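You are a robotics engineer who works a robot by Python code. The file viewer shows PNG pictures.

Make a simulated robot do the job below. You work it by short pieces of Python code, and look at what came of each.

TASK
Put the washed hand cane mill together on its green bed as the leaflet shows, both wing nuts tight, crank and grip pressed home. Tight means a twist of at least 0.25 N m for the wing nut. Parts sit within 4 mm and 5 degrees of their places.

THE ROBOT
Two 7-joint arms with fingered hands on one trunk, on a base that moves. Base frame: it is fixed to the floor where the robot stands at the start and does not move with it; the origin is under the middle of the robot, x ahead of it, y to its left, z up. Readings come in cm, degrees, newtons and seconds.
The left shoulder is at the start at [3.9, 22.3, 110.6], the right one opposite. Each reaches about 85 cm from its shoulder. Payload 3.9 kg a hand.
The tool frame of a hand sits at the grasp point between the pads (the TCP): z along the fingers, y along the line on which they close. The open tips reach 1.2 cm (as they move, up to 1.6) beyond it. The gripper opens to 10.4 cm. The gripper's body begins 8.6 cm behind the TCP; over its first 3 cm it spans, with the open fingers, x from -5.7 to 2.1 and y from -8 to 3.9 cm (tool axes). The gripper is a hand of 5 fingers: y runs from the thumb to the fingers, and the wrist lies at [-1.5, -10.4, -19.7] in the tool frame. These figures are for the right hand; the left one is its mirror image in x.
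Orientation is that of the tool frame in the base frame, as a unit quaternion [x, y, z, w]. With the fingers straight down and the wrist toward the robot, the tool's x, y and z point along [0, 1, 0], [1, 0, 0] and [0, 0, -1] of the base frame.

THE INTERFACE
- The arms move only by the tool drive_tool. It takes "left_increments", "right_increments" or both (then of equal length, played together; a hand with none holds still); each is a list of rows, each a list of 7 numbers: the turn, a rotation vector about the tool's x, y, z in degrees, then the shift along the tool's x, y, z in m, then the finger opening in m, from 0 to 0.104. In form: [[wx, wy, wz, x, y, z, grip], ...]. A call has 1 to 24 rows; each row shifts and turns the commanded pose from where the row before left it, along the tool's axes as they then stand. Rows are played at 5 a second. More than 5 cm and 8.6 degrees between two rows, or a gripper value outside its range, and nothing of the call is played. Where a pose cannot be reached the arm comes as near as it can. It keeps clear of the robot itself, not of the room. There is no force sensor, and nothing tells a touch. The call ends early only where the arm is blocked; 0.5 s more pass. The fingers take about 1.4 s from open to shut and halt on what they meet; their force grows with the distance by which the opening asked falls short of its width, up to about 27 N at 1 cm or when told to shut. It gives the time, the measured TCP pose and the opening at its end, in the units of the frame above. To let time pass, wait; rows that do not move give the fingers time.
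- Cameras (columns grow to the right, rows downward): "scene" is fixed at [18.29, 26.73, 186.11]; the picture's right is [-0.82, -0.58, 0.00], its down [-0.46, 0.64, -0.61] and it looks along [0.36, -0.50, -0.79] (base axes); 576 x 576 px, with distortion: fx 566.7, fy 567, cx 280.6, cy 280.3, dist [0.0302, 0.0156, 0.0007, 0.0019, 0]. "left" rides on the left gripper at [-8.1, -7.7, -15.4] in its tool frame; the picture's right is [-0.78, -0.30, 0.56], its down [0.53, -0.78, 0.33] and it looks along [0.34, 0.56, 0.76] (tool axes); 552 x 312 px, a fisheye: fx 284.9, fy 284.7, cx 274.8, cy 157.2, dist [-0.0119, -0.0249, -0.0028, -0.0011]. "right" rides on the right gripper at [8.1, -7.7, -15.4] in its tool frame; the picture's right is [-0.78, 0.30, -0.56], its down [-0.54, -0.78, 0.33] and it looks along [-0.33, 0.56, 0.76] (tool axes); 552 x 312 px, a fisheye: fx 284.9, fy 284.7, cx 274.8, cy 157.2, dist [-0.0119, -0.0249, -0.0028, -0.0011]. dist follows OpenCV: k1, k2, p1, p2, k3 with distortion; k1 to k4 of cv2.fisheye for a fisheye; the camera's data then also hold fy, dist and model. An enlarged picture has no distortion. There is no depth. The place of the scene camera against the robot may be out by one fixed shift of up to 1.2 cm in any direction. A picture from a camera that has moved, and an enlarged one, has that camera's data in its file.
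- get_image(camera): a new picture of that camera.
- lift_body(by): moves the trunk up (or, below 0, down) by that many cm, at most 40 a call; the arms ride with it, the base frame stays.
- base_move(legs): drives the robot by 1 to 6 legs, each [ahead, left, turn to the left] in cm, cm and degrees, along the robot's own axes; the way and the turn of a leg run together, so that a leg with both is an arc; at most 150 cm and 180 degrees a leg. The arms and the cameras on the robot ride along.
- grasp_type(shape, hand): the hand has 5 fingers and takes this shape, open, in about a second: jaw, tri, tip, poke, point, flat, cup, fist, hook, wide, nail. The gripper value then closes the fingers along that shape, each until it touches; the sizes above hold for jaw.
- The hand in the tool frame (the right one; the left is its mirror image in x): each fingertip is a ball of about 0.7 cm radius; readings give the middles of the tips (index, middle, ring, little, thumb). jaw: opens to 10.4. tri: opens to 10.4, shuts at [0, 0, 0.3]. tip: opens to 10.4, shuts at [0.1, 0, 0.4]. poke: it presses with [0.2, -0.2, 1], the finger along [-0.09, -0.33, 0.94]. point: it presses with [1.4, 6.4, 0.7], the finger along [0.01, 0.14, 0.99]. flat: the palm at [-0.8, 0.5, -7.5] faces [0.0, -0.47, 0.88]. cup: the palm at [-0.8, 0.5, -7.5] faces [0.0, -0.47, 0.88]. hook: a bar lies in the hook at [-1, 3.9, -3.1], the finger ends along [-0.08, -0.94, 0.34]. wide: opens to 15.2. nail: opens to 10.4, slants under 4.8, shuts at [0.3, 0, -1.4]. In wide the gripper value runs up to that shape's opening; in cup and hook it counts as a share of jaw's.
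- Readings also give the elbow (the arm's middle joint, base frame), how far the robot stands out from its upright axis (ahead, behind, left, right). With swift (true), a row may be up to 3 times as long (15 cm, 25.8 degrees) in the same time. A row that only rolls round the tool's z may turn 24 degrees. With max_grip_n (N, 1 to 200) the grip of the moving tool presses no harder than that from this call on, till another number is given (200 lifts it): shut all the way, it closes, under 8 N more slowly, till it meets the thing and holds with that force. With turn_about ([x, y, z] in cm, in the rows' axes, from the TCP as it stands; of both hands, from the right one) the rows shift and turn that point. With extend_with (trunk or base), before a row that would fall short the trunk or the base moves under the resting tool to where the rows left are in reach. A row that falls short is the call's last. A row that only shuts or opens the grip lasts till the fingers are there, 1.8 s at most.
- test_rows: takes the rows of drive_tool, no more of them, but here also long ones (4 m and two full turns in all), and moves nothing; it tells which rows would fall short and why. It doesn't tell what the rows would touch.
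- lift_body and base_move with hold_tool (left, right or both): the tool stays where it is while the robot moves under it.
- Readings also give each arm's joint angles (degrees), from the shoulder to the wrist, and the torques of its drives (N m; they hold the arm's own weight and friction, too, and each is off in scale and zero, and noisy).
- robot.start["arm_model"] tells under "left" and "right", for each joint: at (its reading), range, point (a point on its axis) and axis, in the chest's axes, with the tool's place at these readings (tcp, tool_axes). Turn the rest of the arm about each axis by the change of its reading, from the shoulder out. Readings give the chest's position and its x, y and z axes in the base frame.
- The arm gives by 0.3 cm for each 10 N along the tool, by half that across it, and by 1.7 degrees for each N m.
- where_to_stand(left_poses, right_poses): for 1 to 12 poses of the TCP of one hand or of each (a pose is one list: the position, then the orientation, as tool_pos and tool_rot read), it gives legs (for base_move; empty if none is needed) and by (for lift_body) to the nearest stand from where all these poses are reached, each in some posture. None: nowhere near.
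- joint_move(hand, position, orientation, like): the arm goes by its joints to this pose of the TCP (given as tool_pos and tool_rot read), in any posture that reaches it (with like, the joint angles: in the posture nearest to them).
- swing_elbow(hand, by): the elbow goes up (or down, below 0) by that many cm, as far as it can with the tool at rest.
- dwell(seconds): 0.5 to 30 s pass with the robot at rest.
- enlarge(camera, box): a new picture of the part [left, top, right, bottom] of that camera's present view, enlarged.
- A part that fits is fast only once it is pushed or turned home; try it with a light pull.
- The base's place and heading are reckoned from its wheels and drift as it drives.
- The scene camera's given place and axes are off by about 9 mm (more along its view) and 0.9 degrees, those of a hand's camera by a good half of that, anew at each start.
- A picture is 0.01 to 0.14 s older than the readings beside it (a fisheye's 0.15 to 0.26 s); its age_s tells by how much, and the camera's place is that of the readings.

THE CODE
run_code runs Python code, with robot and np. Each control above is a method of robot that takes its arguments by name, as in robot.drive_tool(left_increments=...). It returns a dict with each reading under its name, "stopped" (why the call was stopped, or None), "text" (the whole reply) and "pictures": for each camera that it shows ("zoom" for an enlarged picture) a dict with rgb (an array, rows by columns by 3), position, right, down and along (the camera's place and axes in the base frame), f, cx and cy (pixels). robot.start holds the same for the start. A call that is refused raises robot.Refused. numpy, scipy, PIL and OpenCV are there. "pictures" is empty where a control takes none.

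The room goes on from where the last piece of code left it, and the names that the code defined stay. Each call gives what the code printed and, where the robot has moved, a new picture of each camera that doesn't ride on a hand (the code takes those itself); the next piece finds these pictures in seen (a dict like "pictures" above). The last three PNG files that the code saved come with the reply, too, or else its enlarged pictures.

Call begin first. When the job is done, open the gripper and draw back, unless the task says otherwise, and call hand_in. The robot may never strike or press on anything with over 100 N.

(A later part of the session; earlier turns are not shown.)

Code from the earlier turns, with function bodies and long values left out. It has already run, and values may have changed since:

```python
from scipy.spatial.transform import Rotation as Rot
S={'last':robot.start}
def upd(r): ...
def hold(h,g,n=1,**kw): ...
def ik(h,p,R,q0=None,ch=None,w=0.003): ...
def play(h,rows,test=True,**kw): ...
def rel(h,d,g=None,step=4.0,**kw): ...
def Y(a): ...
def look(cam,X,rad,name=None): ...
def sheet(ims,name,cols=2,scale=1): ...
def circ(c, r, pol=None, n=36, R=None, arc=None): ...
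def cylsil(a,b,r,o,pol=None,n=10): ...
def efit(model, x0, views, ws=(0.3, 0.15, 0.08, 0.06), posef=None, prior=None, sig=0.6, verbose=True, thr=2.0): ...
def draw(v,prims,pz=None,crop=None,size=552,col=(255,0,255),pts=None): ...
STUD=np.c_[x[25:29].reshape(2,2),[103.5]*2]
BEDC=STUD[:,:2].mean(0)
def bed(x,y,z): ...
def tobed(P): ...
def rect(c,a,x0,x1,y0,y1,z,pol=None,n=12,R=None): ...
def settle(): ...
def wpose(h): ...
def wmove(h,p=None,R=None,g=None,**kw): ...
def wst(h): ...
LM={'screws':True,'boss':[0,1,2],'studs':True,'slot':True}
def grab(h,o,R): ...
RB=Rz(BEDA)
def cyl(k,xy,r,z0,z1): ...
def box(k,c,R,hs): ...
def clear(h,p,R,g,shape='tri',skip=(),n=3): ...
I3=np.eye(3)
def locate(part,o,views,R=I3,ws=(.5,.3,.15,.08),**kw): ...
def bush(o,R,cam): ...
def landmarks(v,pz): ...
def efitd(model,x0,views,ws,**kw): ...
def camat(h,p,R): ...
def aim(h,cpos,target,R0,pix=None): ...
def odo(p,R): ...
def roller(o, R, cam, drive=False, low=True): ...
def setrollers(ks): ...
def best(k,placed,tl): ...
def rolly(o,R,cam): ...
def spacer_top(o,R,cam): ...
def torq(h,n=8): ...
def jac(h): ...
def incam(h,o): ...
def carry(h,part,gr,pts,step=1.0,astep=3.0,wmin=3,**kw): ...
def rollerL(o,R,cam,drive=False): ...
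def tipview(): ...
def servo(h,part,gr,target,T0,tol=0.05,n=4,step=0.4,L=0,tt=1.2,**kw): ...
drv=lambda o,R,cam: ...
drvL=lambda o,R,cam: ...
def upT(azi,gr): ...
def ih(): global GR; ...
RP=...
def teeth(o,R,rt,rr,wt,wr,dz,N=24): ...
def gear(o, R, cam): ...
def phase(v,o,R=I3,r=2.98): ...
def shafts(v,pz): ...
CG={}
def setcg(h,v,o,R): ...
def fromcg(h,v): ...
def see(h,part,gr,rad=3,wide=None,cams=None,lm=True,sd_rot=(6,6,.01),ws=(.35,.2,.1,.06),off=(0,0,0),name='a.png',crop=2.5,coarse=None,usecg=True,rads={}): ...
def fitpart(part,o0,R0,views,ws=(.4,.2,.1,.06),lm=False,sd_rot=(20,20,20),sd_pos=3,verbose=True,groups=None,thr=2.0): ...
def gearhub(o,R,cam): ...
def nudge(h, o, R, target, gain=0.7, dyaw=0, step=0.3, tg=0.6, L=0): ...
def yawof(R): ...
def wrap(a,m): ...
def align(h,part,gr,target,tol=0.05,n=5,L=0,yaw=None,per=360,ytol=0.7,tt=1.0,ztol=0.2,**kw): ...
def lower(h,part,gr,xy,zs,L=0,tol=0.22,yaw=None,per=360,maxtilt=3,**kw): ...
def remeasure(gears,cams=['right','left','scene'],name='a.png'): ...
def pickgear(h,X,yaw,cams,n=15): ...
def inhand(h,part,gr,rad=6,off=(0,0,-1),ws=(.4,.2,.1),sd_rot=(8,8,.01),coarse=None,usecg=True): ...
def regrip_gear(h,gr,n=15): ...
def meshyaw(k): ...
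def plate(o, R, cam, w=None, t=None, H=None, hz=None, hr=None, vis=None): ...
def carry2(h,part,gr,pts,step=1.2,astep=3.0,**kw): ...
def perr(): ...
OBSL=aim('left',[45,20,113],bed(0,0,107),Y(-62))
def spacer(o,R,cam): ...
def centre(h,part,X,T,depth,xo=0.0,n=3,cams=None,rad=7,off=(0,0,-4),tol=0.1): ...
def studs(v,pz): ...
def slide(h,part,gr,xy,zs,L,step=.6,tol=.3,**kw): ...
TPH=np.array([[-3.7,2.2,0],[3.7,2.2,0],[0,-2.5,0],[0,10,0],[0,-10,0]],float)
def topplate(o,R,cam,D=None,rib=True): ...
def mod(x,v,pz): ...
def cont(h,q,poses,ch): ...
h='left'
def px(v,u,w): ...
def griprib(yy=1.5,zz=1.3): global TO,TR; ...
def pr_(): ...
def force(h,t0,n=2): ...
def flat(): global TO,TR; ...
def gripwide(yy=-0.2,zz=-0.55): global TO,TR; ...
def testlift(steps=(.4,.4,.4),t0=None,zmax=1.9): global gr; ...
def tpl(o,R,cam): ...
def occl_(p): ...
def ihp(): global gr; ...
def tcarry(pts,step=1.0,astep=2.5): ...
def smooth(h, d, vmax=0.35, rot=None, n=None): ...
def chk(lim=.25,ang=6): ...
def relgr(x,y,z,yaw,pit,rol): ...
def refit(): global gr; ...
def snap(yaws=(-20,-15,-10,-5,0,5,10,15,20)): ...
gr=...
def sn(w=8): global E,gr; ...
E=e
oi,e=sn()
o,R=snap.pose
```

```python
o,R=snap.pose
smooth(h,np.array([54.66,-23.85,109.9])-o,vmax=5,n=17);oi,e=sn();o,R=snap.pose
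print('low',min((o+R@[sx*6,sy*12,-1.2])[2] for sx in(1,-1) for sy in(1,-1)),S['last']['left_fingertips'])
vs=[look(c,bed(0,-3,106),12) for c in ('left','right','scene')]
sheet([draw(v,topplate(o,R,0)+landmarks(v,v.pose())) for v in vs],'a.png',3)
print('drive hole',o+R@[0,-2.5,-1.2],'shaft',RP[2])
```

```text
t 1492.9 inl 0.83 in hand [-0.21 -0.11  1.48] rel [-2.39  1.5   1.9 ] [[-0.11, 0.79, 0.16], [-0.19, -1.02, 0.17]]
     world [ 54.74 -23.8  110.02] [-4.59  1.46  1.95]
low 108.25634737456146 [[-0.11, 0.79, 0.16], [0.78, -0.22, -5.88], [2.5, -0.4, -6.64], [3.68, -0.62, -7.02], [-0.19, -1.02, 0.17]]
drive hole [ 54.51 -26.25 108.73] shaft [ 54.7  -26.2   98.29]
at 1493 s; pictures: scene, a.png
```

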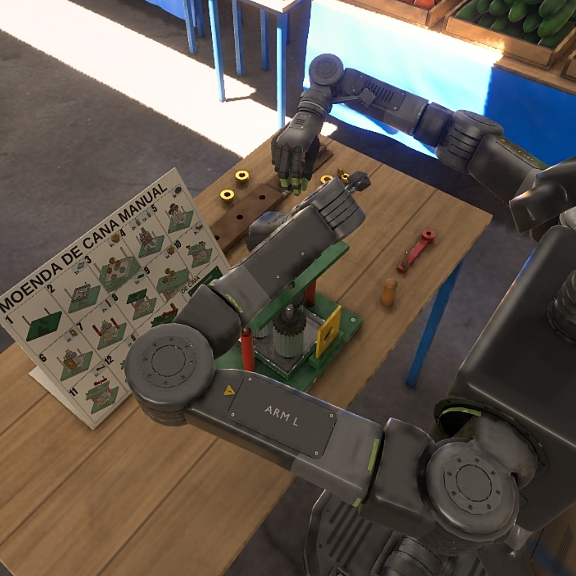

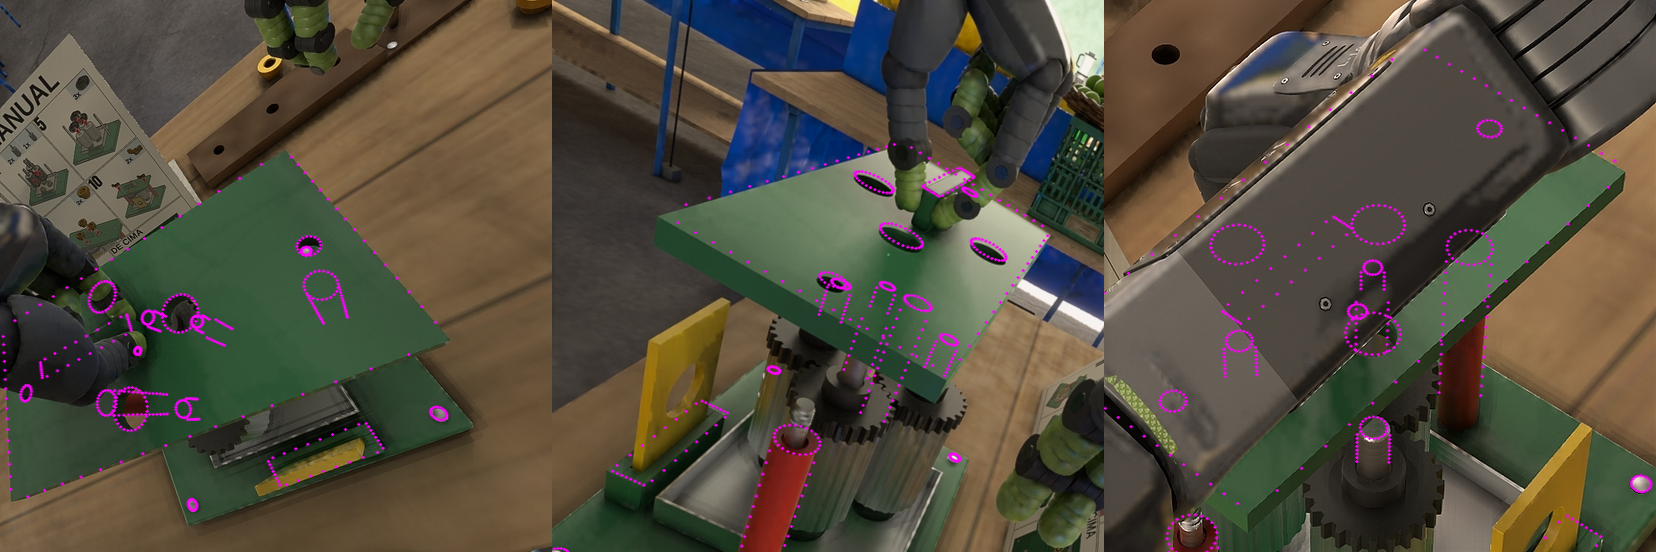

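```python
def hidden(prs,o,R,cam):
    # mask landmark points hidden behind the top plate
    for pr in prs:
        P=(pr['P']-o)@R;c=R.T@(cam-o);D=c-P;m=np.zeros(len(P),bool)
        for zz in (0,-1.2):
            t=(zz-P[:,2])/D[:,2];Q=P+D*t[:,None];m|=(t>0)&(t<1)&(np.abs(Q[:,0])<6.2)&(np.abs(Q[:,1])<12.2)
        pr['mask']=~m
    return prs
_lm1=landmarks;HID=[None]
def landmarks(v,pz):
    pr=_lm1(v,pz)
    return pr if HID[0] is None else hidden(pr,*HID[0],pz[0])
def tfit(o,R,name='a.png',extra=True):
    HID[0]=(o,R)
    vs=[look('left',bed(0,-3,o[2]-1),12),look('right',bed(0,-5,o[2]-2),9),look('scene',bed(-2,0,o[2]-2),14)]
    ws=[look('left',bed(-6,-3,90),14),look('right',bed(0,-8,92),15)]
    for w in ws: w.lmonly=True
    o,R=fitpart(topplate,o,R,vs+ws,ws=(.4,.25,.12,.06),lm=True,sd_rot=(3,3,3),verbose=False);HID[0]=(o,R)
    E_=[RB.T@(o+R@(TPH[i]+[0,0,-1.2])-np.r_[t[:2],z]) for i,t,z in ((3,STUD[0],103.5),(4,STUD[1],103.5),(2,RP[2],107.05))]
    print('inl %.2f'%efit.inl,'bed',tobed(o)[0],'ypr',Rot.from_matrix(RB.T@R).as_euler('ZYX',degrees=True),'\n  near',E_[0],'far',E_[1],'drive',E_[2])
    sheet([draw(v,topplate(o,R,0)+[dict(P=p['P'][p['mask']]) for p in landmarks(v,v.pose()) if p['mask'].any()]) for v in vs],name,3);tfit.vs=vs;tfit.pose=(o,R);tfit.E=E_
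    return o,R
o,R=tfit(*snap.pose)
```

```text
inl 0.83 bed [  0.05  -0.13 109.85] ypr [-3.2   1.55  2.04] 
  near [ 0.59 -0.12  5.51] far [-0.55 -0.05  4.79] drive [-0.11 -0.1   1.51]
at 1493 s; pictures: a.png
```

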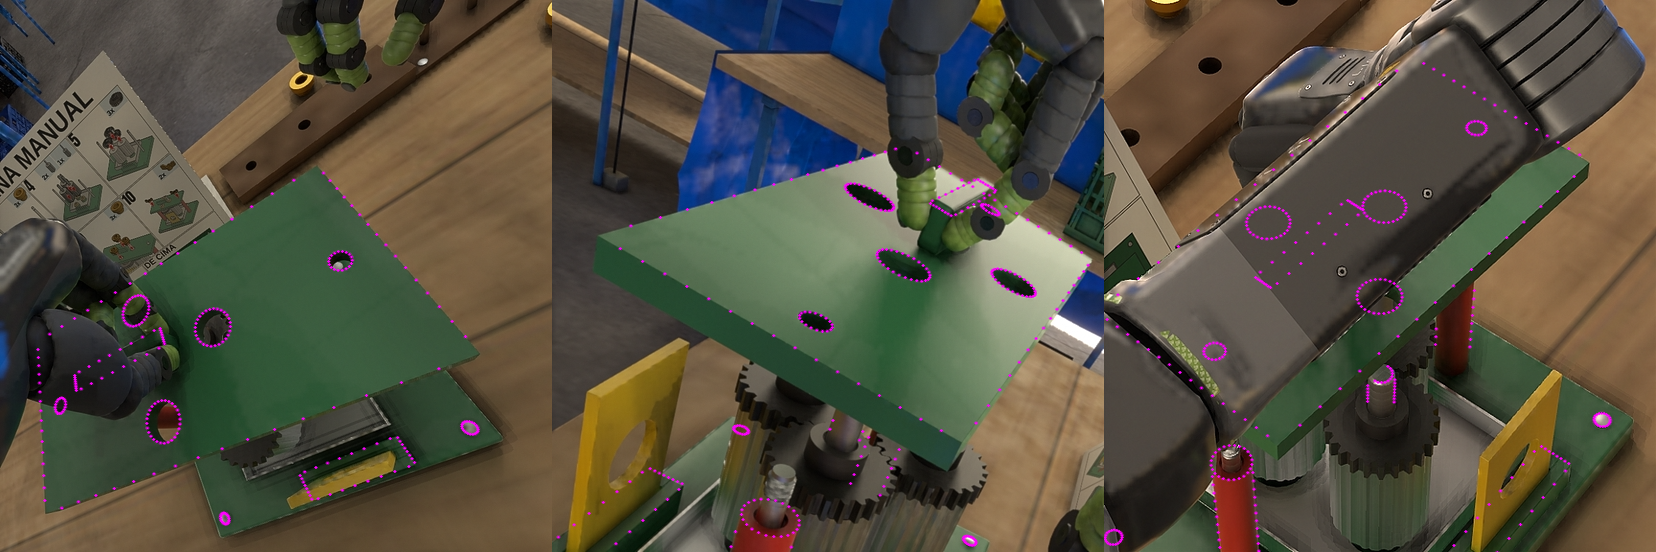

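```python
smooth(h,RB@np.array([0.0,0.1,-4.3]),vmax=3,n=15,rot=[0,-1.2,2.4]);oi,e=sn();o,R=tfit(*snap.pose)
```

```text
t 1496.0 inl 0.80 in hand [-0.19 -0.12  1.5 ] rel [-1.93  1.54  3.07] [[-0.11, 0.79, 0.16], [-0.19, -1.02, 0.17]]
     world [ 54.69 -23.85 105.54] [-1.83  0.25  3.06]
inl 0.77 bed [ -0.01  -0.06 105.52] ypr [-0.68  0.58  2.89] 
  near [ 0.1  -0.02  1.32] far [-0.15  0.03  0.31] drive [-0.04 -0.01 -2.86]
at 1496 s; pictures: scene, a.png
```

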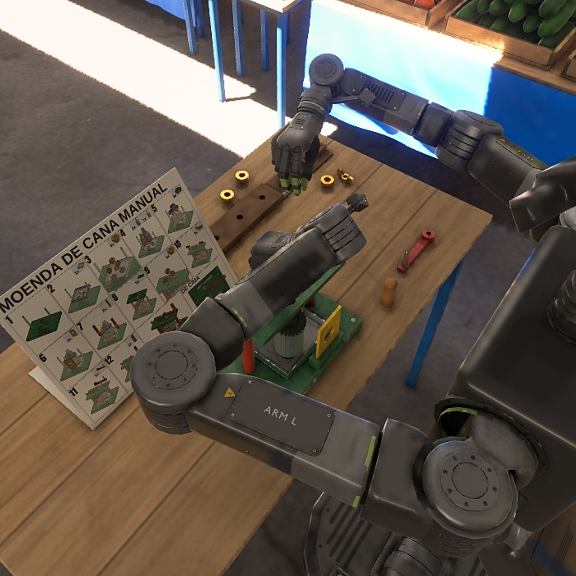

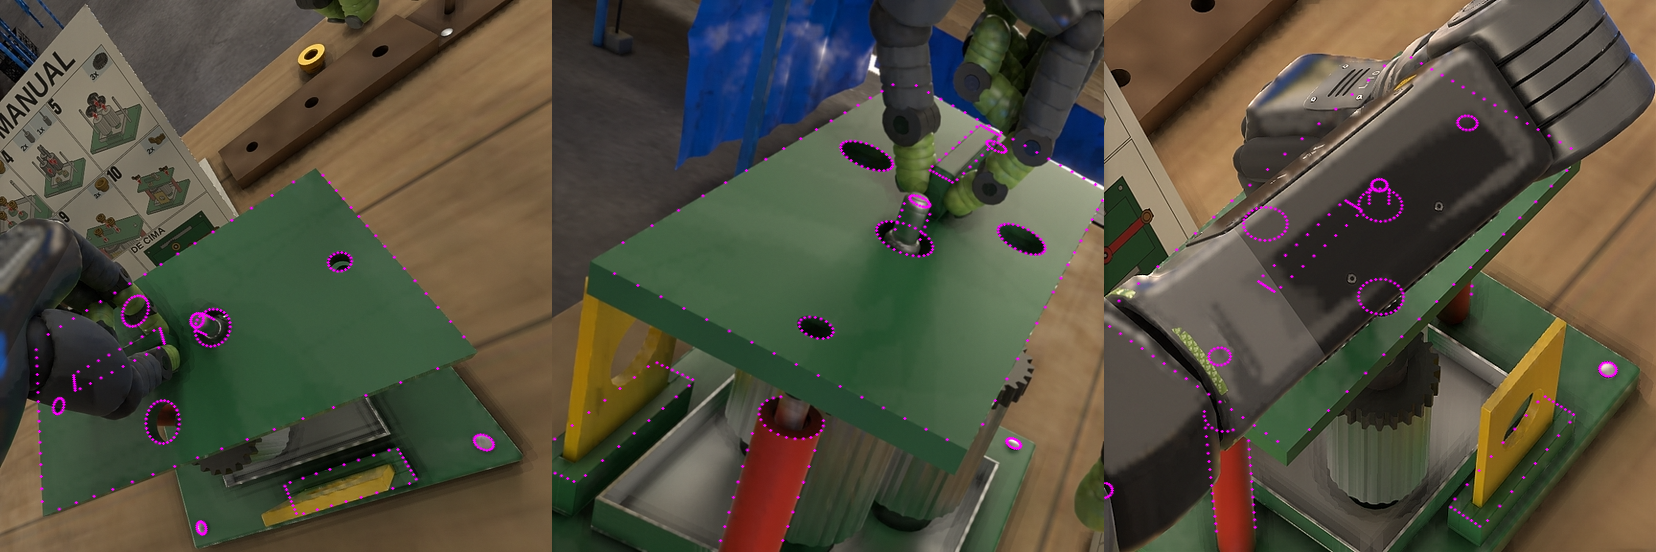

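```python
smooth(h,RB@np.array([0.12,0,-0.05]),n=4);oi,e=sn();o,R=tfit(*snap.pose)
ef=tfit.E[1]
if np.linalg.norm(ef[:2])<0.15:
    smooth(h,RB@np.r_[-.5*ef[:2],-0.65],n=6);oi,e=sn();o,R=tfit(*snap.pose)
```

```text
t 1496.9 inl 0.81 in hand [-0.22 -0.11  1.5 ] rel [-2.31  1.55  2.19] [[-0.11, 0.79, 0.16], [-0.19, -1.02, 0.17]]
     world [ 54.7  -23.79 105.32] [-2.15  0.34  2.25]
inl 0.79 bed [  0.09  -0.08 105.38] ypr [-0.67  0.36  2.39] 
  near [ 0.21 -0.06  1.1 ] far [-0.03 -0.01  0.27] drive [ 0.07 -0.05 -2.97]
t 1498.5 inl 0.78 in hand [-0.24 -0.1   1.51] rel [-2.53  1.65  1.93] [[-0.21, 0.77, 0.27], [-0.19, -1.02, 0.17]]
     world [ 54.83 -23.79 104.81] [-2.31  0.31  2.  ]
inl 0.79 bed [  0.19  -0.03 104.75] ypr [-0.84  0.52  2.02] 
  near [ 0.33 -0.01  0.4 ] far [ 0.03  0.03 -0.3 ] drive [ 0.16 -0.01 -3.59]
at 1498 s; pictures: scene, a.png
```

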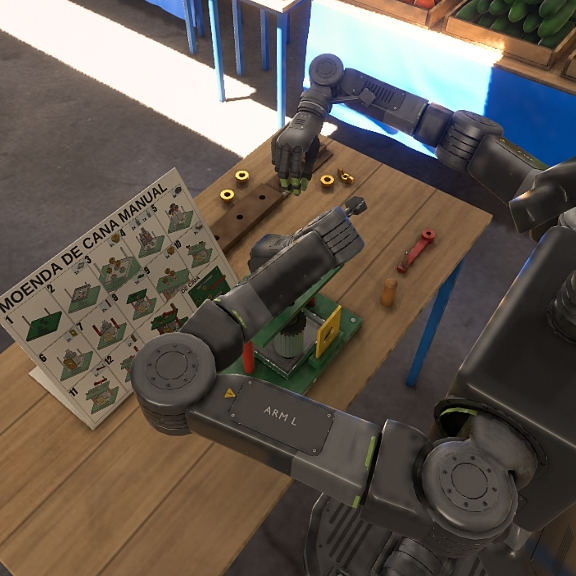

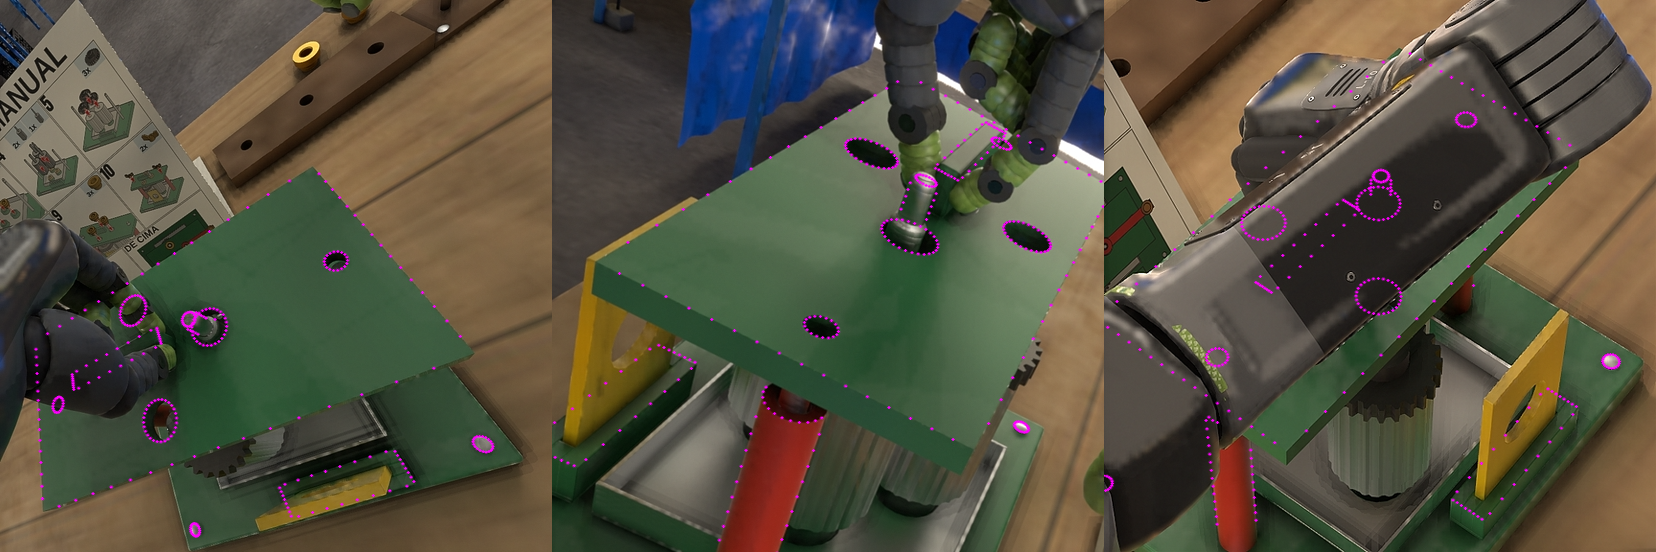

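```python
for i in range(4):
    en=tfit.E[0]
    if abs(en[0])<0.07: break
    smooth(h,RB@np.array([-0.42*en[0],0,-0.03]),n=3);oi,e=sn();o,R=tfit(*snap.pose)
en=tfit.E[0]
if abs(en[0])<0.1:
    smooth(h,RB@np.array([-0.3*en[0],0,-en[2]-0.25]),n=6);oi,e=sn();o,R=tfit(*snap.pose)
```

```text
t 1499.2 inl 0.82 in hand [-0.25 -0.12  1.5 ] rel [-2.1   1.53  2.29] [[-0.21, 0.77, 0.27], [-0.19, -1.02, 0.17]]
     world [ 54.6  -23.72 104.78] [-1.86  0.23  2.39]
inl 0.78 bed [  0.12  -0.11 104.68] ypr [-0.46  0.45  2.33] 
  near [ 0.19 -0.08  0.38] far [ 0.03 -0.04 -0.43] drive [ 0.11 -0.08 -3.67]
t 1499.9 inl 0.84 in hand [-0.25 -0.11  1.51] rel [-1.74  1.34  2.23] [[-0.21, 0.77, 0.27], [-0.19, -1.02, 0.17]]
     world [ 54.62 -23.74 104.67] [-1.53  0.17  2.27]
inl 0.77 bed [  0.04  -0.11 104.67] ypr [0.04 0.41 2.21] 
  near [ 0.03 -0.09  0.36] far [ 0.04 -0.04 -0.41] drive [ 0.05 -0.09 -3.67]
t 1501.4 inl 0.86 in hand [-0.26 -0.11  1.51] rel [-1.26  1.66  2.33] [[-0.21, 0.77, 0.27], [-0.19, -0.98, 0.25]]
     world [ 54.61 -23.7  104.06] [-1.14  0.42  2.32]
inl 0.79 bed [ -0.03  -0.06 104.07] ypr [0.33 0.57 2.34] 
  near [-0.1  -0.04 -0.22] far [ 0.01  0.01 -1.03] drive [-0.02 -0.04 -4.28]
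at 1501 s; pictures: scene, a.png
```

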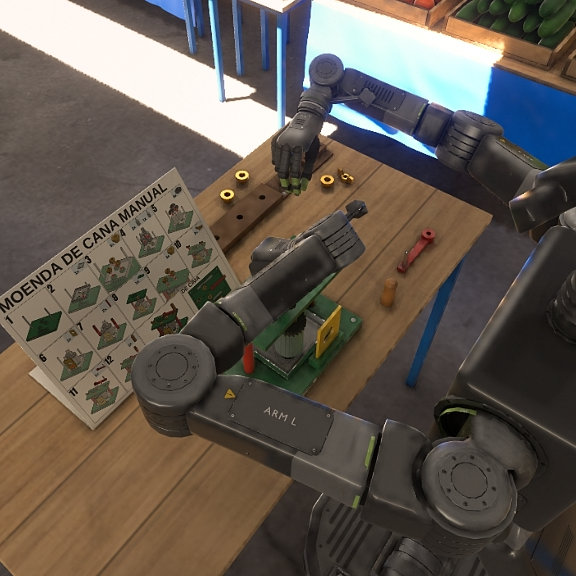

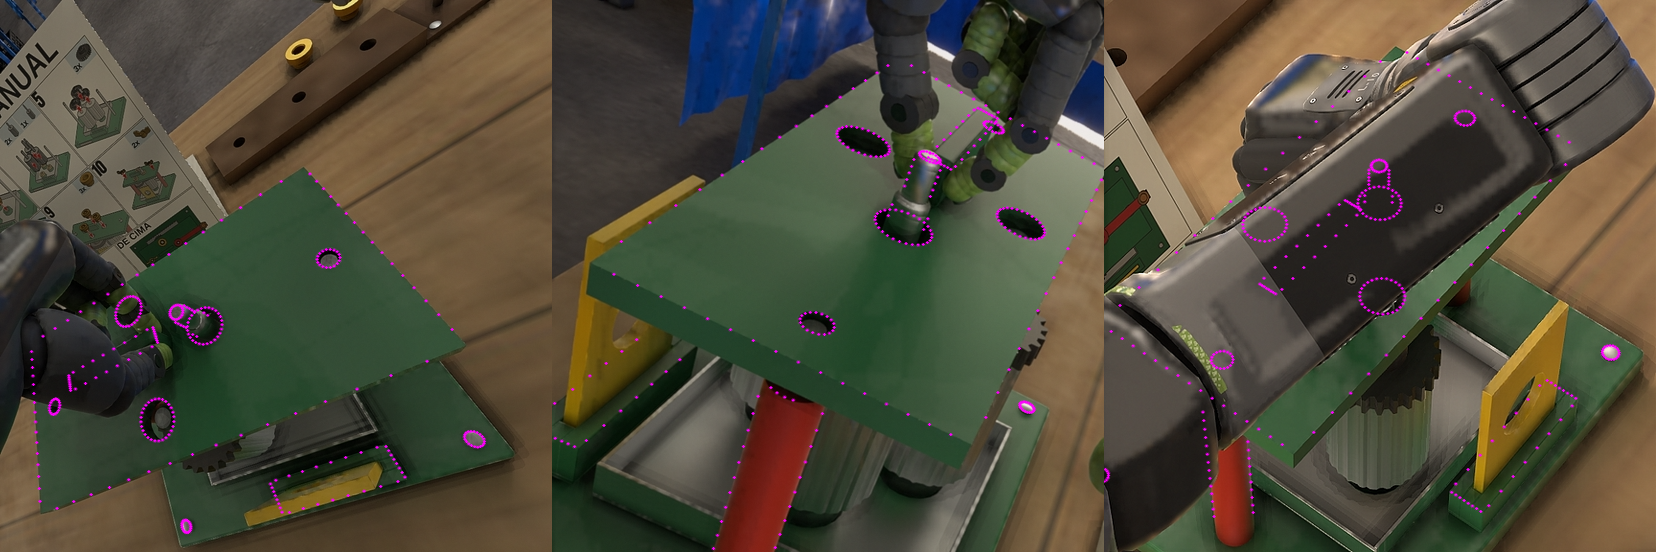

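```python
for z in (103.6,103.0,102.5,102.3):
    o,R=tfit.pose;b=tobed(o)[0]
    smooth(h,RB@np.array([-0.5*b[0],-0.5*b[1],z-o[2]]),n=6);oi,e=sn();o,R=tfit(*snap.pose)
    if o[2]>z+0.25 or abs(e[2])>4.5: print('blocked?');break
```

```text
t 1502.9 inl 0.85 in hand [-0.26 -0.1   1.52] rel [-1.46  1.57  2.33] [[-0.21, 0.77, 0.27], [-0.19, -0.98, 0.25]]
     world [ 54.49 -23.7  103.68] [-1.33  0.33  2.38]
inl 0.81 bed [ -0.04  -0.08 103.56] ypr [0.24 0.55 2.45] 
  near [-0.09 -0.05 -0.71] far [-0.01 -0.01 -1.56] drive [-0.03 -0.05 -4.79]
t 1504.2 inl 0.82 in hand [-0.29 -0.09  1.53] rel [-1.52  1.52  1.66] [[-0.21, 0.77, 0.27], [-0.19, -0.98, 0.25]]
     world [ 54.67 -23.55 103.  ] [-1.41  0.14  1.73]
inl 0.77 bed [  0.01   0.04 103.09] ypr [0.18 0.53 1.6 ] 
  near [-0.03  0.05 -1.33] far [ 0.03  0.09 -1.89] drive [ 0.02  0.05 -5.23]
t 1505.8 inl 0.78 in hand [-0.32 -0.1   1.52] rel [-1.46  1.27  0.35] [[-0.21, 0.77, 0.27], [-0.19, -0.98, 0.25]]
     world [ 54.69 -23.65 102.36] [-1.33 -0.11  0.4 ]
inl 0.76 bed [  0.04  -0.05 102.39] ypr [0.12 0.49 0.22] 
  near [ 0.01 -0.06 -2.28] far [ 0.05 -0.03 -2.35] drive [ 0.05 -0.07 -5.87]
t 1507.1 inl 0.79 in hand [-0.3  -0.11  1.51] rel [-1.42  1.28  0.32] [[-0.21, 0.77, 0.27], [-0.11, -0.99, 0.15]]
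     world [ 54.66 -23.69 102.4 ] [-1.29  0.06  0.41]
inl 0.77 bed [  0.    -0.02 102.39] ypr [0.28 0.43 0.32] 
  near [-0.06 -0.02 -2.25] far [ 0.04  0.   -2.36] drive [ 0.02 -0.03 -5.87]
at 1507 s; pictures: scene, a.png
```

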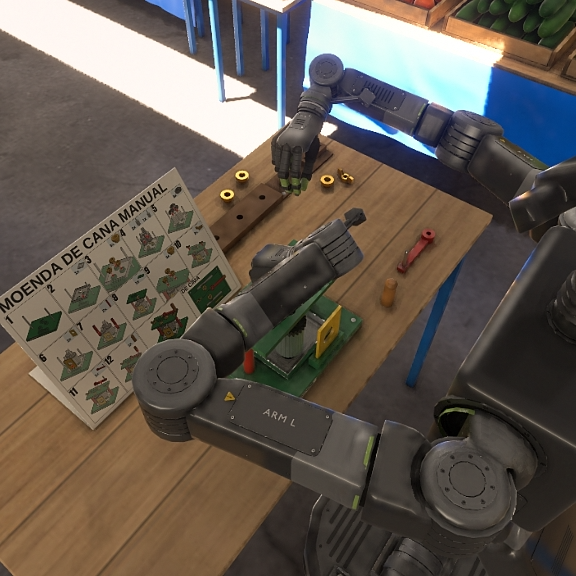

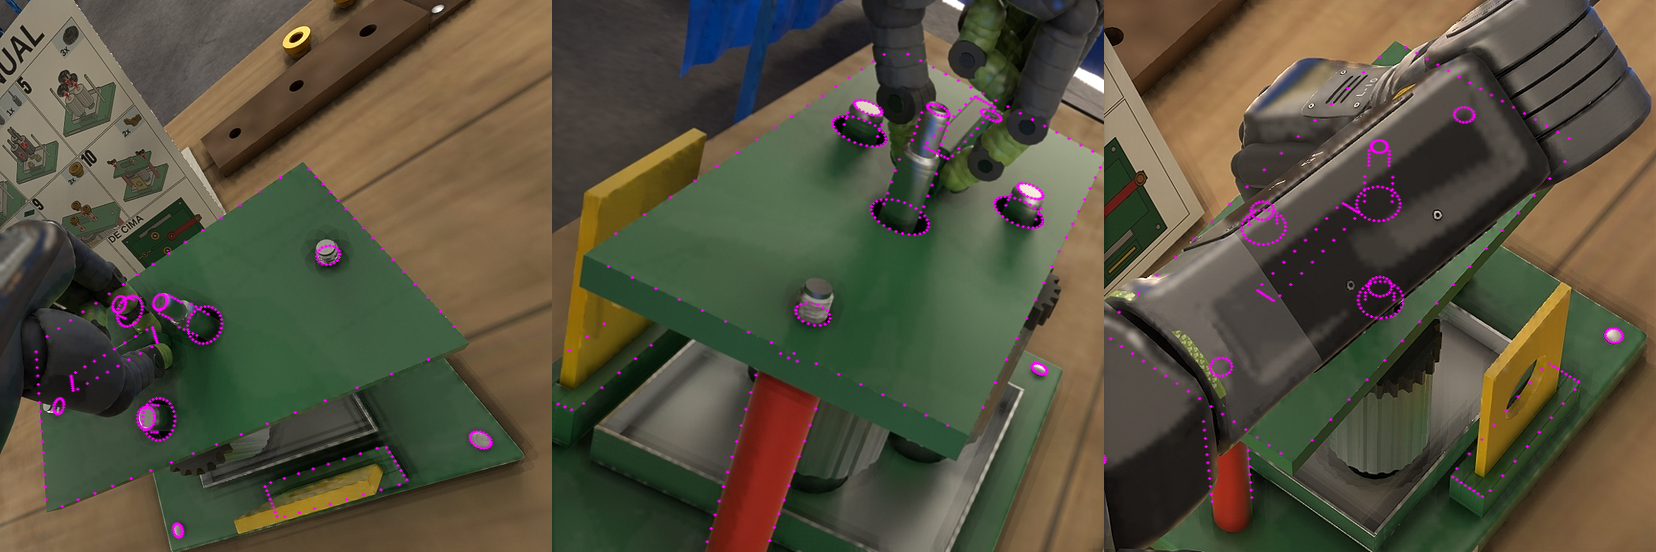

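```python
hold(h,0.022,4);settle();rel(h,[0,0.5,8],step=1.0)
for p,yw in (([54.8,-18,113],-20),([54,-10,113],-40),([53,0,113],-60)): wmove(h,p,Y(yw))
CG.pop(h,None);wst(h)
wmove('right',[60,-42,118],Y(60),0.04)
V=[]
for p,yw in (([55,-34,118],50),([53,-26,119],35)):
    wmove('right',p,Y(yw));settle();V.append(look('right',bed(-1,0,100),14))
V+=[look('left',bed(0,0,98),14),look('scene',bed(0,0,99),14)]
o,R=fitpart(topplate,np.r_[BEDC,102.39],RB,V,lm=True,sd_rot=(2,2,2));print(tobed(o),Rot.from_matrix(RB.T@R).as_euler('ZYX',degrees=True));TO,TR=o,R;HID[0]=(TO,TR)
sheet([draw(v,topplate(o,R,0)) for v in V],'a.png',2)
```

```text
left W [ 52.9   -0.07 112.81] ypr [-60.12  -0.13  -0.39] w 2.48 q [ 86.  69. -73. 116. 103. -66. -13.] el [ 28.  30. 126.]
fit n 1415 inl 0.86 med px 0.33
 part [ 54.8  -23.65 102.36] ypr [-1.61 -0.03 -0.1 ] sd [0.   0.   0.01 0.04 0.06 0.03]
[[  0.01   0.07 102.36]] [-0.02 -0.03 -0.1 ]
at 1521 s; pictures: scene, a.png
```

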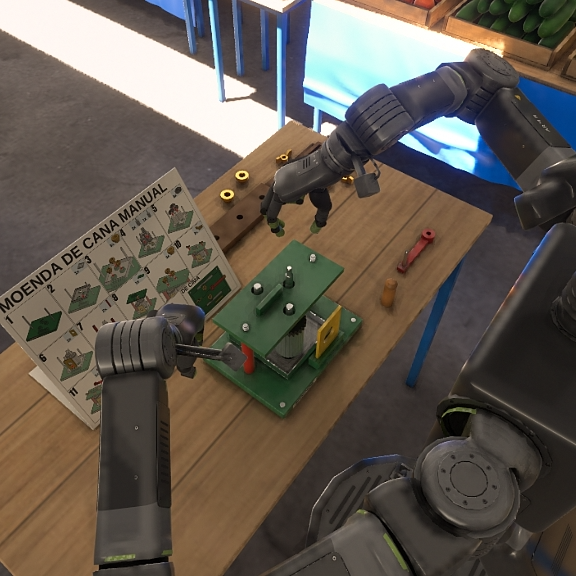

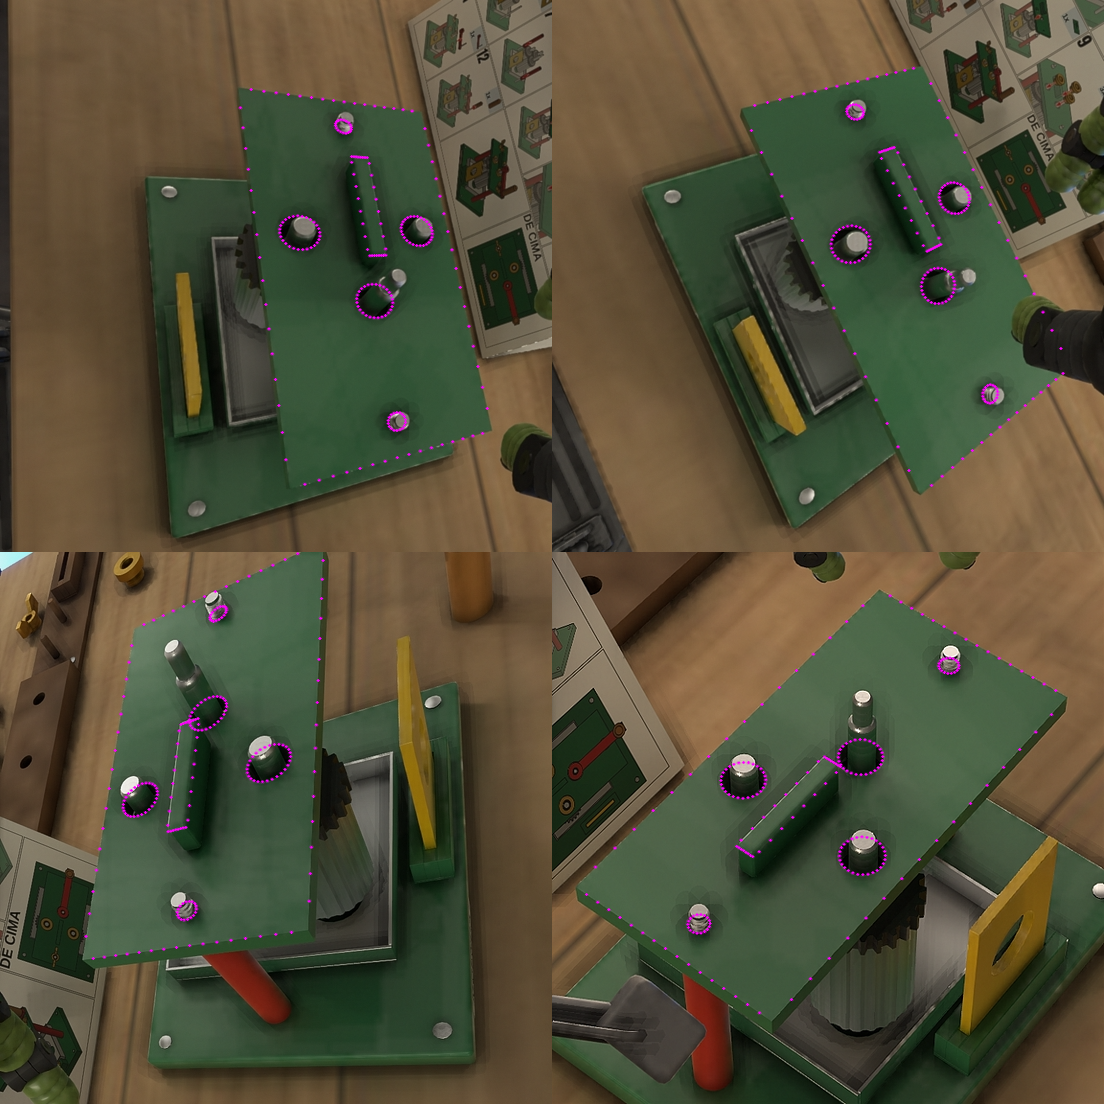

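```python
TO=bed(0.01,0.04,102.37);TR=RB.copy();HID[0]=(TO,TR)
def tplm(v,pz):
    pr=rect(TO,0,-6,6,-12,12,0,None,14,TR)+rect(TO,0,-.55,.55,-.22,6.5,1.97,None,5,TR)
    pr+=[circ(TO+TR@TPH[i],1.105,('G',-1),24) for i in LM.get('holes',[])]
    pr+=[circ([*STUD[k][:2],103.5],.4,None,16) for k in LM.get('stips',[])]
    for p in pr: p['top']=True
    return pr
def landmarks(v,pz):
    pr=hidden(_lm1(v,pz),TO,TR,pz[0])
    return pr+tplm(v,pz)
LM['holes']=[0,1,2];LM['stips']=[0,1];LM['shafts']=[]
ST={}
def shafttip(k):
    top=107.05 if k==2 else 103.57
    def f(o,R,cam):
        pr=[circ(o,.39 if k==2 else .57,None,24)]
        if k==2: pr+=cylsil(o-[0,0,.2],o-[0,0,1.6],.5,cam,None,6)+cylsil(o-[0,0,2],o-[0,0,4],.7,cam,None,6)
        else: pr+=cylsil(o-[0,0,.2],o-[0,0,1.0],.7,cam,None,5)
        return pr
    return f,np.r_[RP[k][:2],top]
for k in range(3):
    f,X=shafttip(k);a=[look(c,X,5) for c in ('right','left','scene')]
    for v,w in zip(a,V[1:]): v.d=w.d.copy()
    ST[k],_=fitpart(f,X,I3,a,lm=True,ws=(.25,.12,.06),sd_rot=(.01,.01,.01),verbose=False);print(k,tobed(ST[k])[0],'hole',tobed(TO+TR@TPH[k])[0],efit.inl)
cyl('R2s',ST[2],.7,98,107.05);box('top',TO-[0,0,.6],TR,[6,12,.6]);box('rib',TO+TR@[0,3.14,1],TR,[.55,3.36,1])
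for k,yws in ((0,(75,90,105)),(1,(75,90,105)),(2,(0,10,20))):
    for yw in yws: print(k,yw,clear('right',np.r_[ST[k][:2],103.6],Y(yw),3.0,skip=('top','R%ds'%k,'G%dh'%k)),ik('right',*odo(np.r_[ST[k][:2],103.6],Y(yw)))[0].round(0))
print(ik('left',*odo(*OBSL)))
```

```text
0 [ -3.66   2.11 103.58] hole [ -3.69   2.24 102.37] 0.7707808564231738
1 [  3.76   2.08 103.56] hole [  3.71   2.24 102.37] 0.7673716012084593
2 [ -0.03  -2.5  107.14] hole [  0.01  -2.46 102.37] 0.7220779220779221
0 75 [(0.6, 'rib', (-1.0, 4.0, -1.0)), (1.9, 'R2s', (-4.0, -0.0, -4.0)), (2.9, 'G0', (0.0, -2.0, 0.0))] [ 77.  34. -79. 113.  79. -60.   2.]
0 90 [(1.5, 'rib', (-1.0, 4.0, -1.0)), (1.9, 'R2s', (0.0, -4.0, -6.0)), (2.9, 'G0', (0.0, -2.0, 0.0))] [ 73.  32. -73. 107.  90. -66. -20.]
0 105 [(1.1, 'R2s', (0.0, -4.0, -4.0)), (1.5, 'rib', (0.0, -3.0, -2.0)), (2.8, 'G2h', (0.0, -2.0, 0.0))] [ 70.  28. -69. 100.  97. -75. -38.]
1 75 [(1.4, 'R2s', (0.0, -4.0, -6.0)), (1.7, 'rib', (0.0, -3.0, -2.0)), (2.9, 'G1', (0.0, -2.0, 0.0))] [ 75.  29. -75.  96.  85. -63. -12.]
1 90 [(1.4, 'rib', (1.0, 4.0, -1.0)), (2.2, 'R2s', (0.0, -4.0, -6.0)), (2.9, 'G1', (0.0, -2.0, 0.0))] [ 72.  26. -69.  89.  93. -71. -33.]
1 105 [(0.6, 'rib', (1.0, 4.0, -1.0)), (2.9, 'G1', (0.0, -2.0, 0.0)), (3.0, 'R2s', (0.0, -4.0, -6.0))] [ 71.  21. -65.  81.  98. -80. -51.]
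2 0 [(1.3, 'rib', (1.0, 2.0, 0.0)), (2.4, 'R1s', (1.0, 4.0, -1.0)), (2.9, 'G1h', (1.0, 2.0, 0.0))] [ 81.  29. -85. 121.  46. -94.  89.]
2 10 [(0.9, 'rib', (1.0, 2.0, 0.0)), (1.8, 'R1s', (1.0, 4.0, -1.0)), (2.7, 'G1h', (1.0, 2.0, 0.0))] [ 80.  32. -85. 122.  46. -87.  79.]
2 20 [(0.6, 'rib', (1.0, 2.0, 0.0)), (1.4, 'R1s', (1.0, 4.0, -1.0)), (2.6, 'G1h', (1.0, 2.0, 0.0))] [ 80.  35. -84. 122.  49. -80.  68.]
(array([ 40.12,  68.67, -47.74,  85.06, 162.49, -68.47, -87.79]), np.float64(0.0060425042541926615))
at 1521 s; pictures: 3362_zoom.png, 3363_zoom.png, 3364_zoom.png
```

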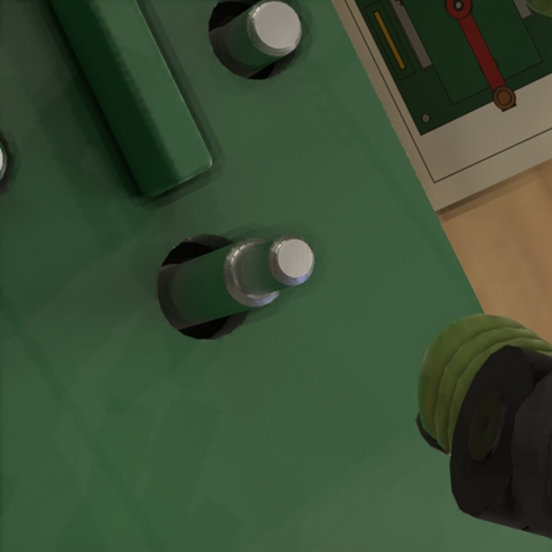

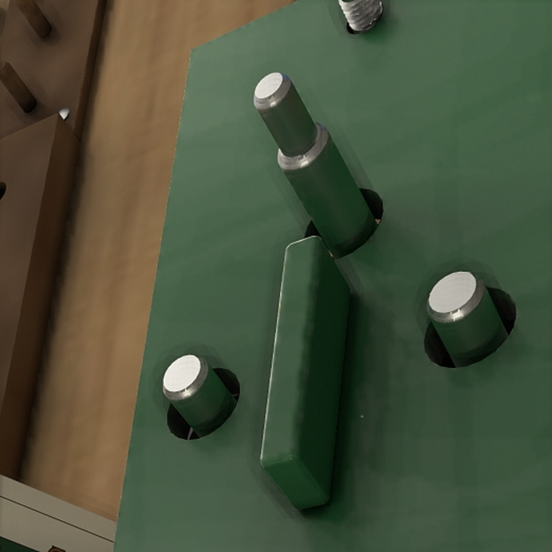

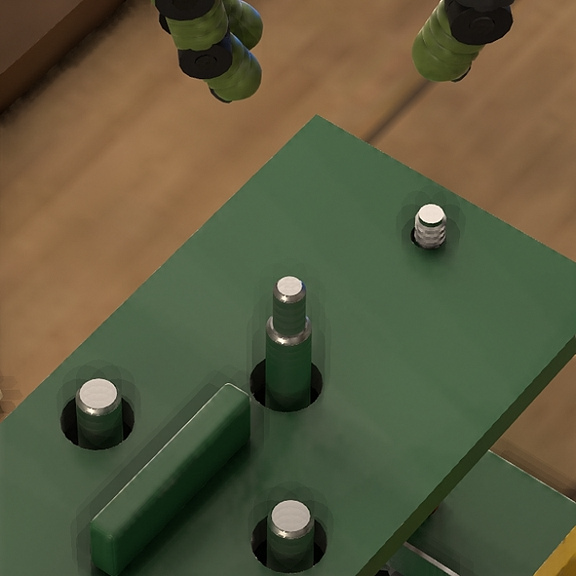

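```python
LM['extra']=[f for f in LM['extra'] if f is not shafts]
wmove('left',[54,4,110],OBSL[1],0.02);wmove('left',*OBSL);wst('left')
h='right'
wmove(h,[62,-48,114],Y(20),0.05);wmove(h,[72.5,-67.8,100],Y(5));wmove(h,[72.5,-67.8,93],Y(0));settle();wst(h)
a=[look(h,[72,-69.5,87.5],6),look('scene',[72,-69.5,87.5],6)]
o,R=locate(bush,[72.56,-67.83,88.1],a);sheet([draw(v,bush(o,R,0)) for v in a],'a.png');B3=o
WV=[look(h,[70,-72.4,87],3.5),look('scene',[70,-72.4,87],3.5)];sheet(WV,'b.png')
```

```text
left W [ 55.42   5.11 107.61] ypr [-69.89 -48.57 -12.6 ] w 2.09 q [ 36.  67. -42.  85. 160. -70. -85.] el [ 24.  30. 116.]
right W [ 72.36 -67.75  93.27] ypr [-0.03  0.16  0.  ] w 4.93 q [ 65.  56. -73.  63.  74. -43.   8.] el [ 33. -70. 119.]
fit n 206 inl 0.98 med px 0.08
 part [ 72.59 -67.92  88.22] ypr [ 0. -0. -0.] sd [0.06 0.08 0.08 0.01 0.01 0.01]
at 1530 s; pictures: scene, a.png, b.png
```

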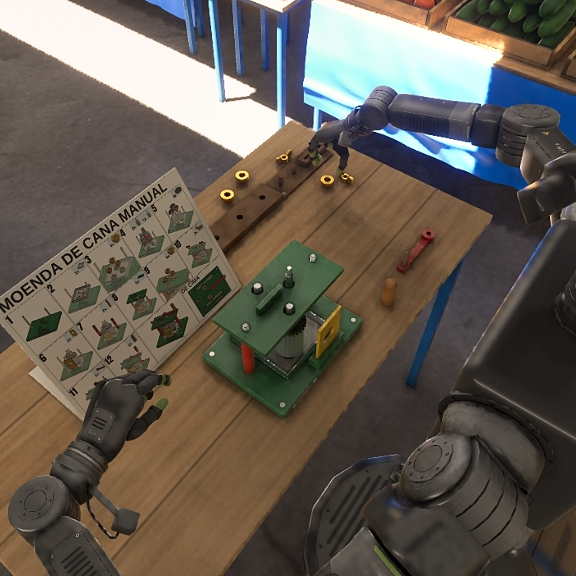

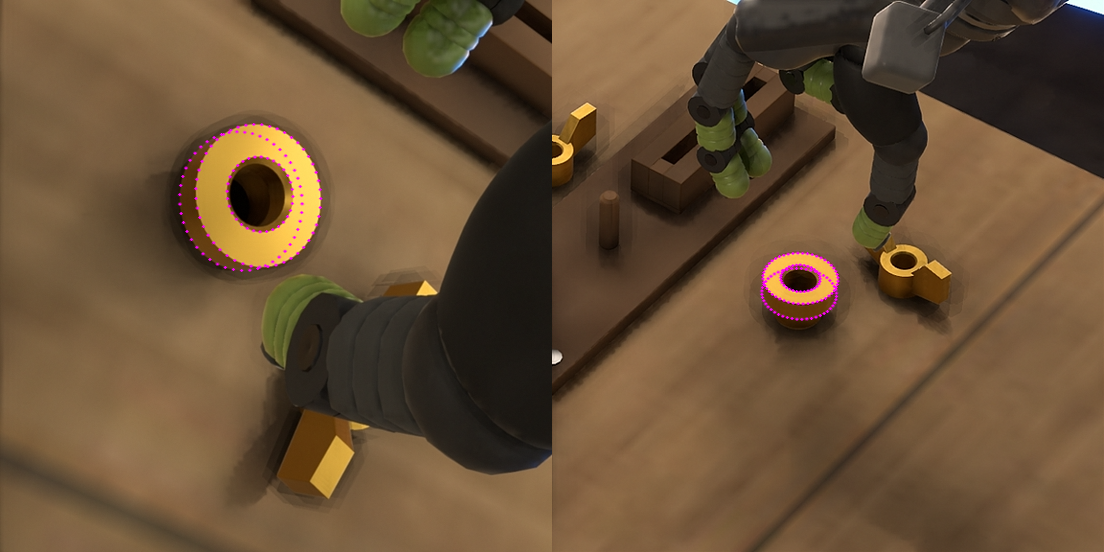

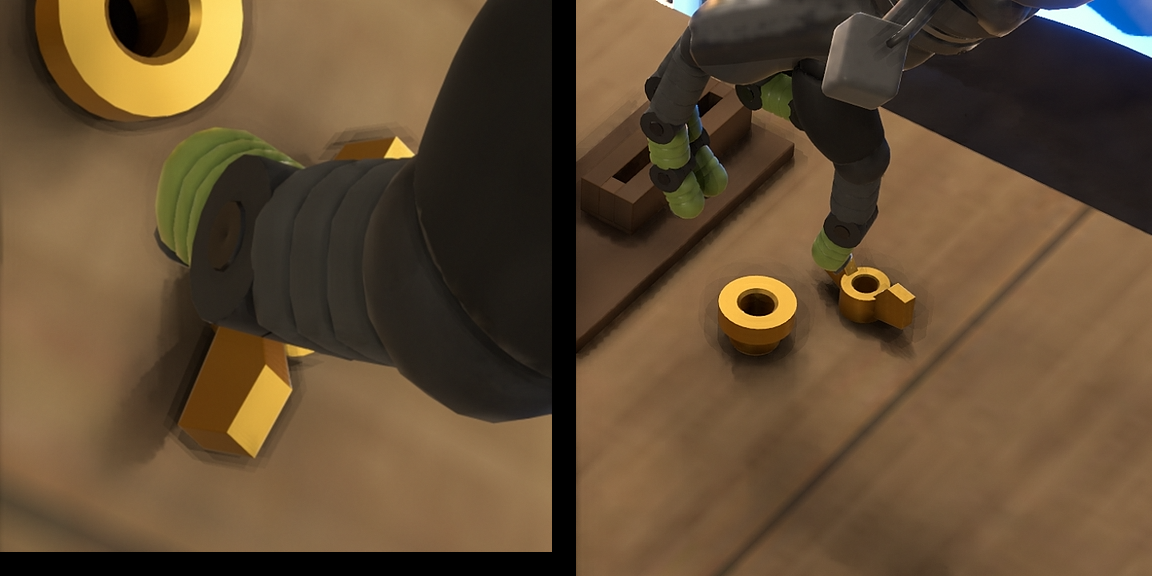

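```python
def pickbush2(h,X,yaw,cams=None,R=None):
    R=Y(yaw) if R is None else R;X=np.array(X,float);CG.pop(h,None)
    wmove(h,X+[0,0,1.2],R,0.048,step=1.0);settle()
    for i in range(3):
        a=[look(c,X,3) for c in (cams or [h,'scene'])];o,_=locate(bush,X,a,verbose=False);p,T=wpose(h)
        assert efit.inl>.6
        e=o-[0,0,.08]-p;print('inl %.2f'%efit.inl,o,'e',e)
        if np.abs(e).max()<.12: break
        rel(h,e*(1 if i==0 else .75),step=.4);settle()
    gr=grab(h,o,I3)
    hold(h,0.034,3,max_grip_n=12);hold(h,0.023,4);upd(robot.dwell(seconds=1.0));print(S['last'][h+'_grip_width'],S['last'][h+'_fingertips'])
    rel(h,[0,0,4],step=.8)
    gr=see(h,bush,gr,lm=False,ws=(.6,.35,.2,.1,.06),cams=cams);return gr
gr=pickbush2(h,np.r_[B3[:2],88.15],0);print(S['last'][h+'_grip_width'],S['last'][h+'_fingertips'])
```

```text
inl 0.95 [ 72.64 -67.95  88.12] e [-0.04 -0.23 -1.1 ]
inl 0.91 [ 72.56 -67.83  88.3 ] e [-0.21  0.19  0.16]
inl 0.93 [ 72.62 -67.91  88.19] e [ 0.05 -0.05 -0.19]
2.73 [[0.83, 1.98, 0.33], [-0.76, 2.05, 0.39], [-2.48, -0.41, -6.65], [-3.75, -0.56, -6.97], [0.01, -1.97, 0.32]]
n 196 inl 0.87 bed [ 19.14 -43.74  92.19] tilt [ 0.42 -0.12] yaw 0.0 in hand [ 0.02  0.17 -0.16] dev [ 0.   -0.03  0.03 -0.01 -0.   -0.01]
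2.73 [[0.83, 1.98, 0.33], [-0.76, 2.05, 0.39], [-2.48, -0.41, -6.65], [-3.75, -0.56, -6.97], [0.01, -1.97, 0.32]]
at 1543 s; pictures: scene, a.png
```

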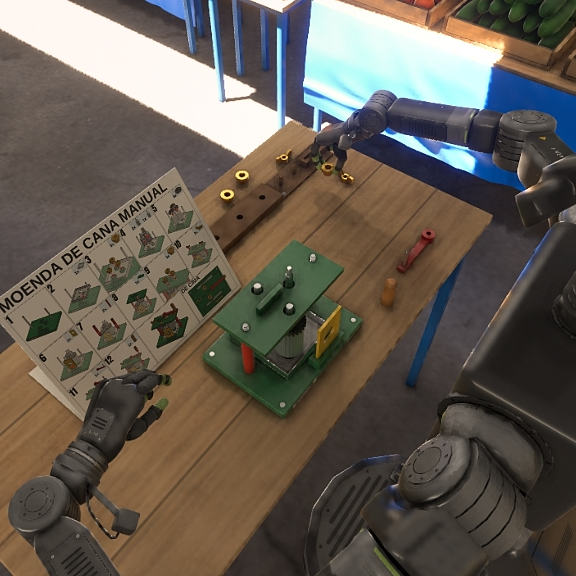

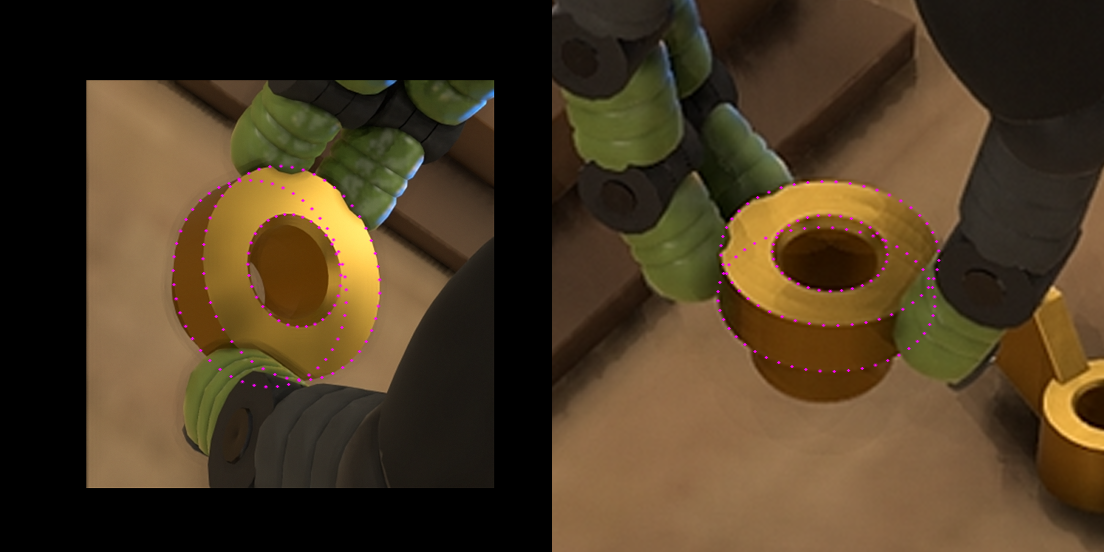

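```python
kb=dict(rad=3,off=(0,0,-.5),sd_rot=(6,6,.01))
gr=carry(h,bush,gr,[([68,-56,104],Y(5)),([58,-36,111],Y(10)),(np.r_[ST[2][:2],110.2],Y(10))],step=1.5,wmin=2,**kb)
def bushS(o,R,cam):
    z=R[:,2];return bush(o,R,cam)+cylsil(o-z*1.3,o-z*2.0,1.05,cam,None,5)+[circ(o-z*2.1,1.0,None,32,R,arc='near')]
kbs=dict(rad=3.5,off=(0,0,-1),cams=['right','left','scene'],wide=(bed(0,-2,102),12),sd_rot=(5,5,.01),crop=2.5)
gr=see(h,bush,gr,**kbs);wst(h)
gr=align(h,bush,gr,np.r_[ST[2][:2],109.5],tol=0.08,n=4,L=2.1,tt=1.5,**kbs)
```

```text
t 1543.2 w 2.74 inl 0.74 in hand [ 0.02  0.1  -0.15] axis [-0.2   0.24]
  t 1546.6 w 2.74 inl 0.77 in hand [-0.02  0.1  -0.15] axis [-0.07 -0.25]
  t 1551.1 w 2.55 inl 0.74 in hand [-0.01  0.08 -0.11] axis [-0.45  0.56]
  t 1553.8 w 2.6 inl 0.81 in hand [-0.05  0.06 -0.08] axis [-0.68  0.25]
n 847 inl 0.76 bed [  0.11  -2.39 109.95] tilt [-0.26 -0.42] yaw 10.0 in hand [-0.02  0.26 -0.02] dev [-0.09 -0.14  0.33  0.04  0.05 -0.07]
right W [ 54.57 -26.14 109.92] ypr [ 9.95 -0.44 -0.53] w 2.6 q [ 82.  30. -75. 122.  53. -95.  75.] el [ 43. -59. 123.]
n 851 inl 0.78 bed [ -0.07  -2.58 109.54] tilt [-0.28 -0.3 ] yaw 10.1 in hand [-0.03  0.3   0.04] dev [-0.07 -0.08 -0.01  0.02  0.03 -0.09]
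   err [-0.03 -0.07]
at 1556 s; pictures: scene, a.png
```

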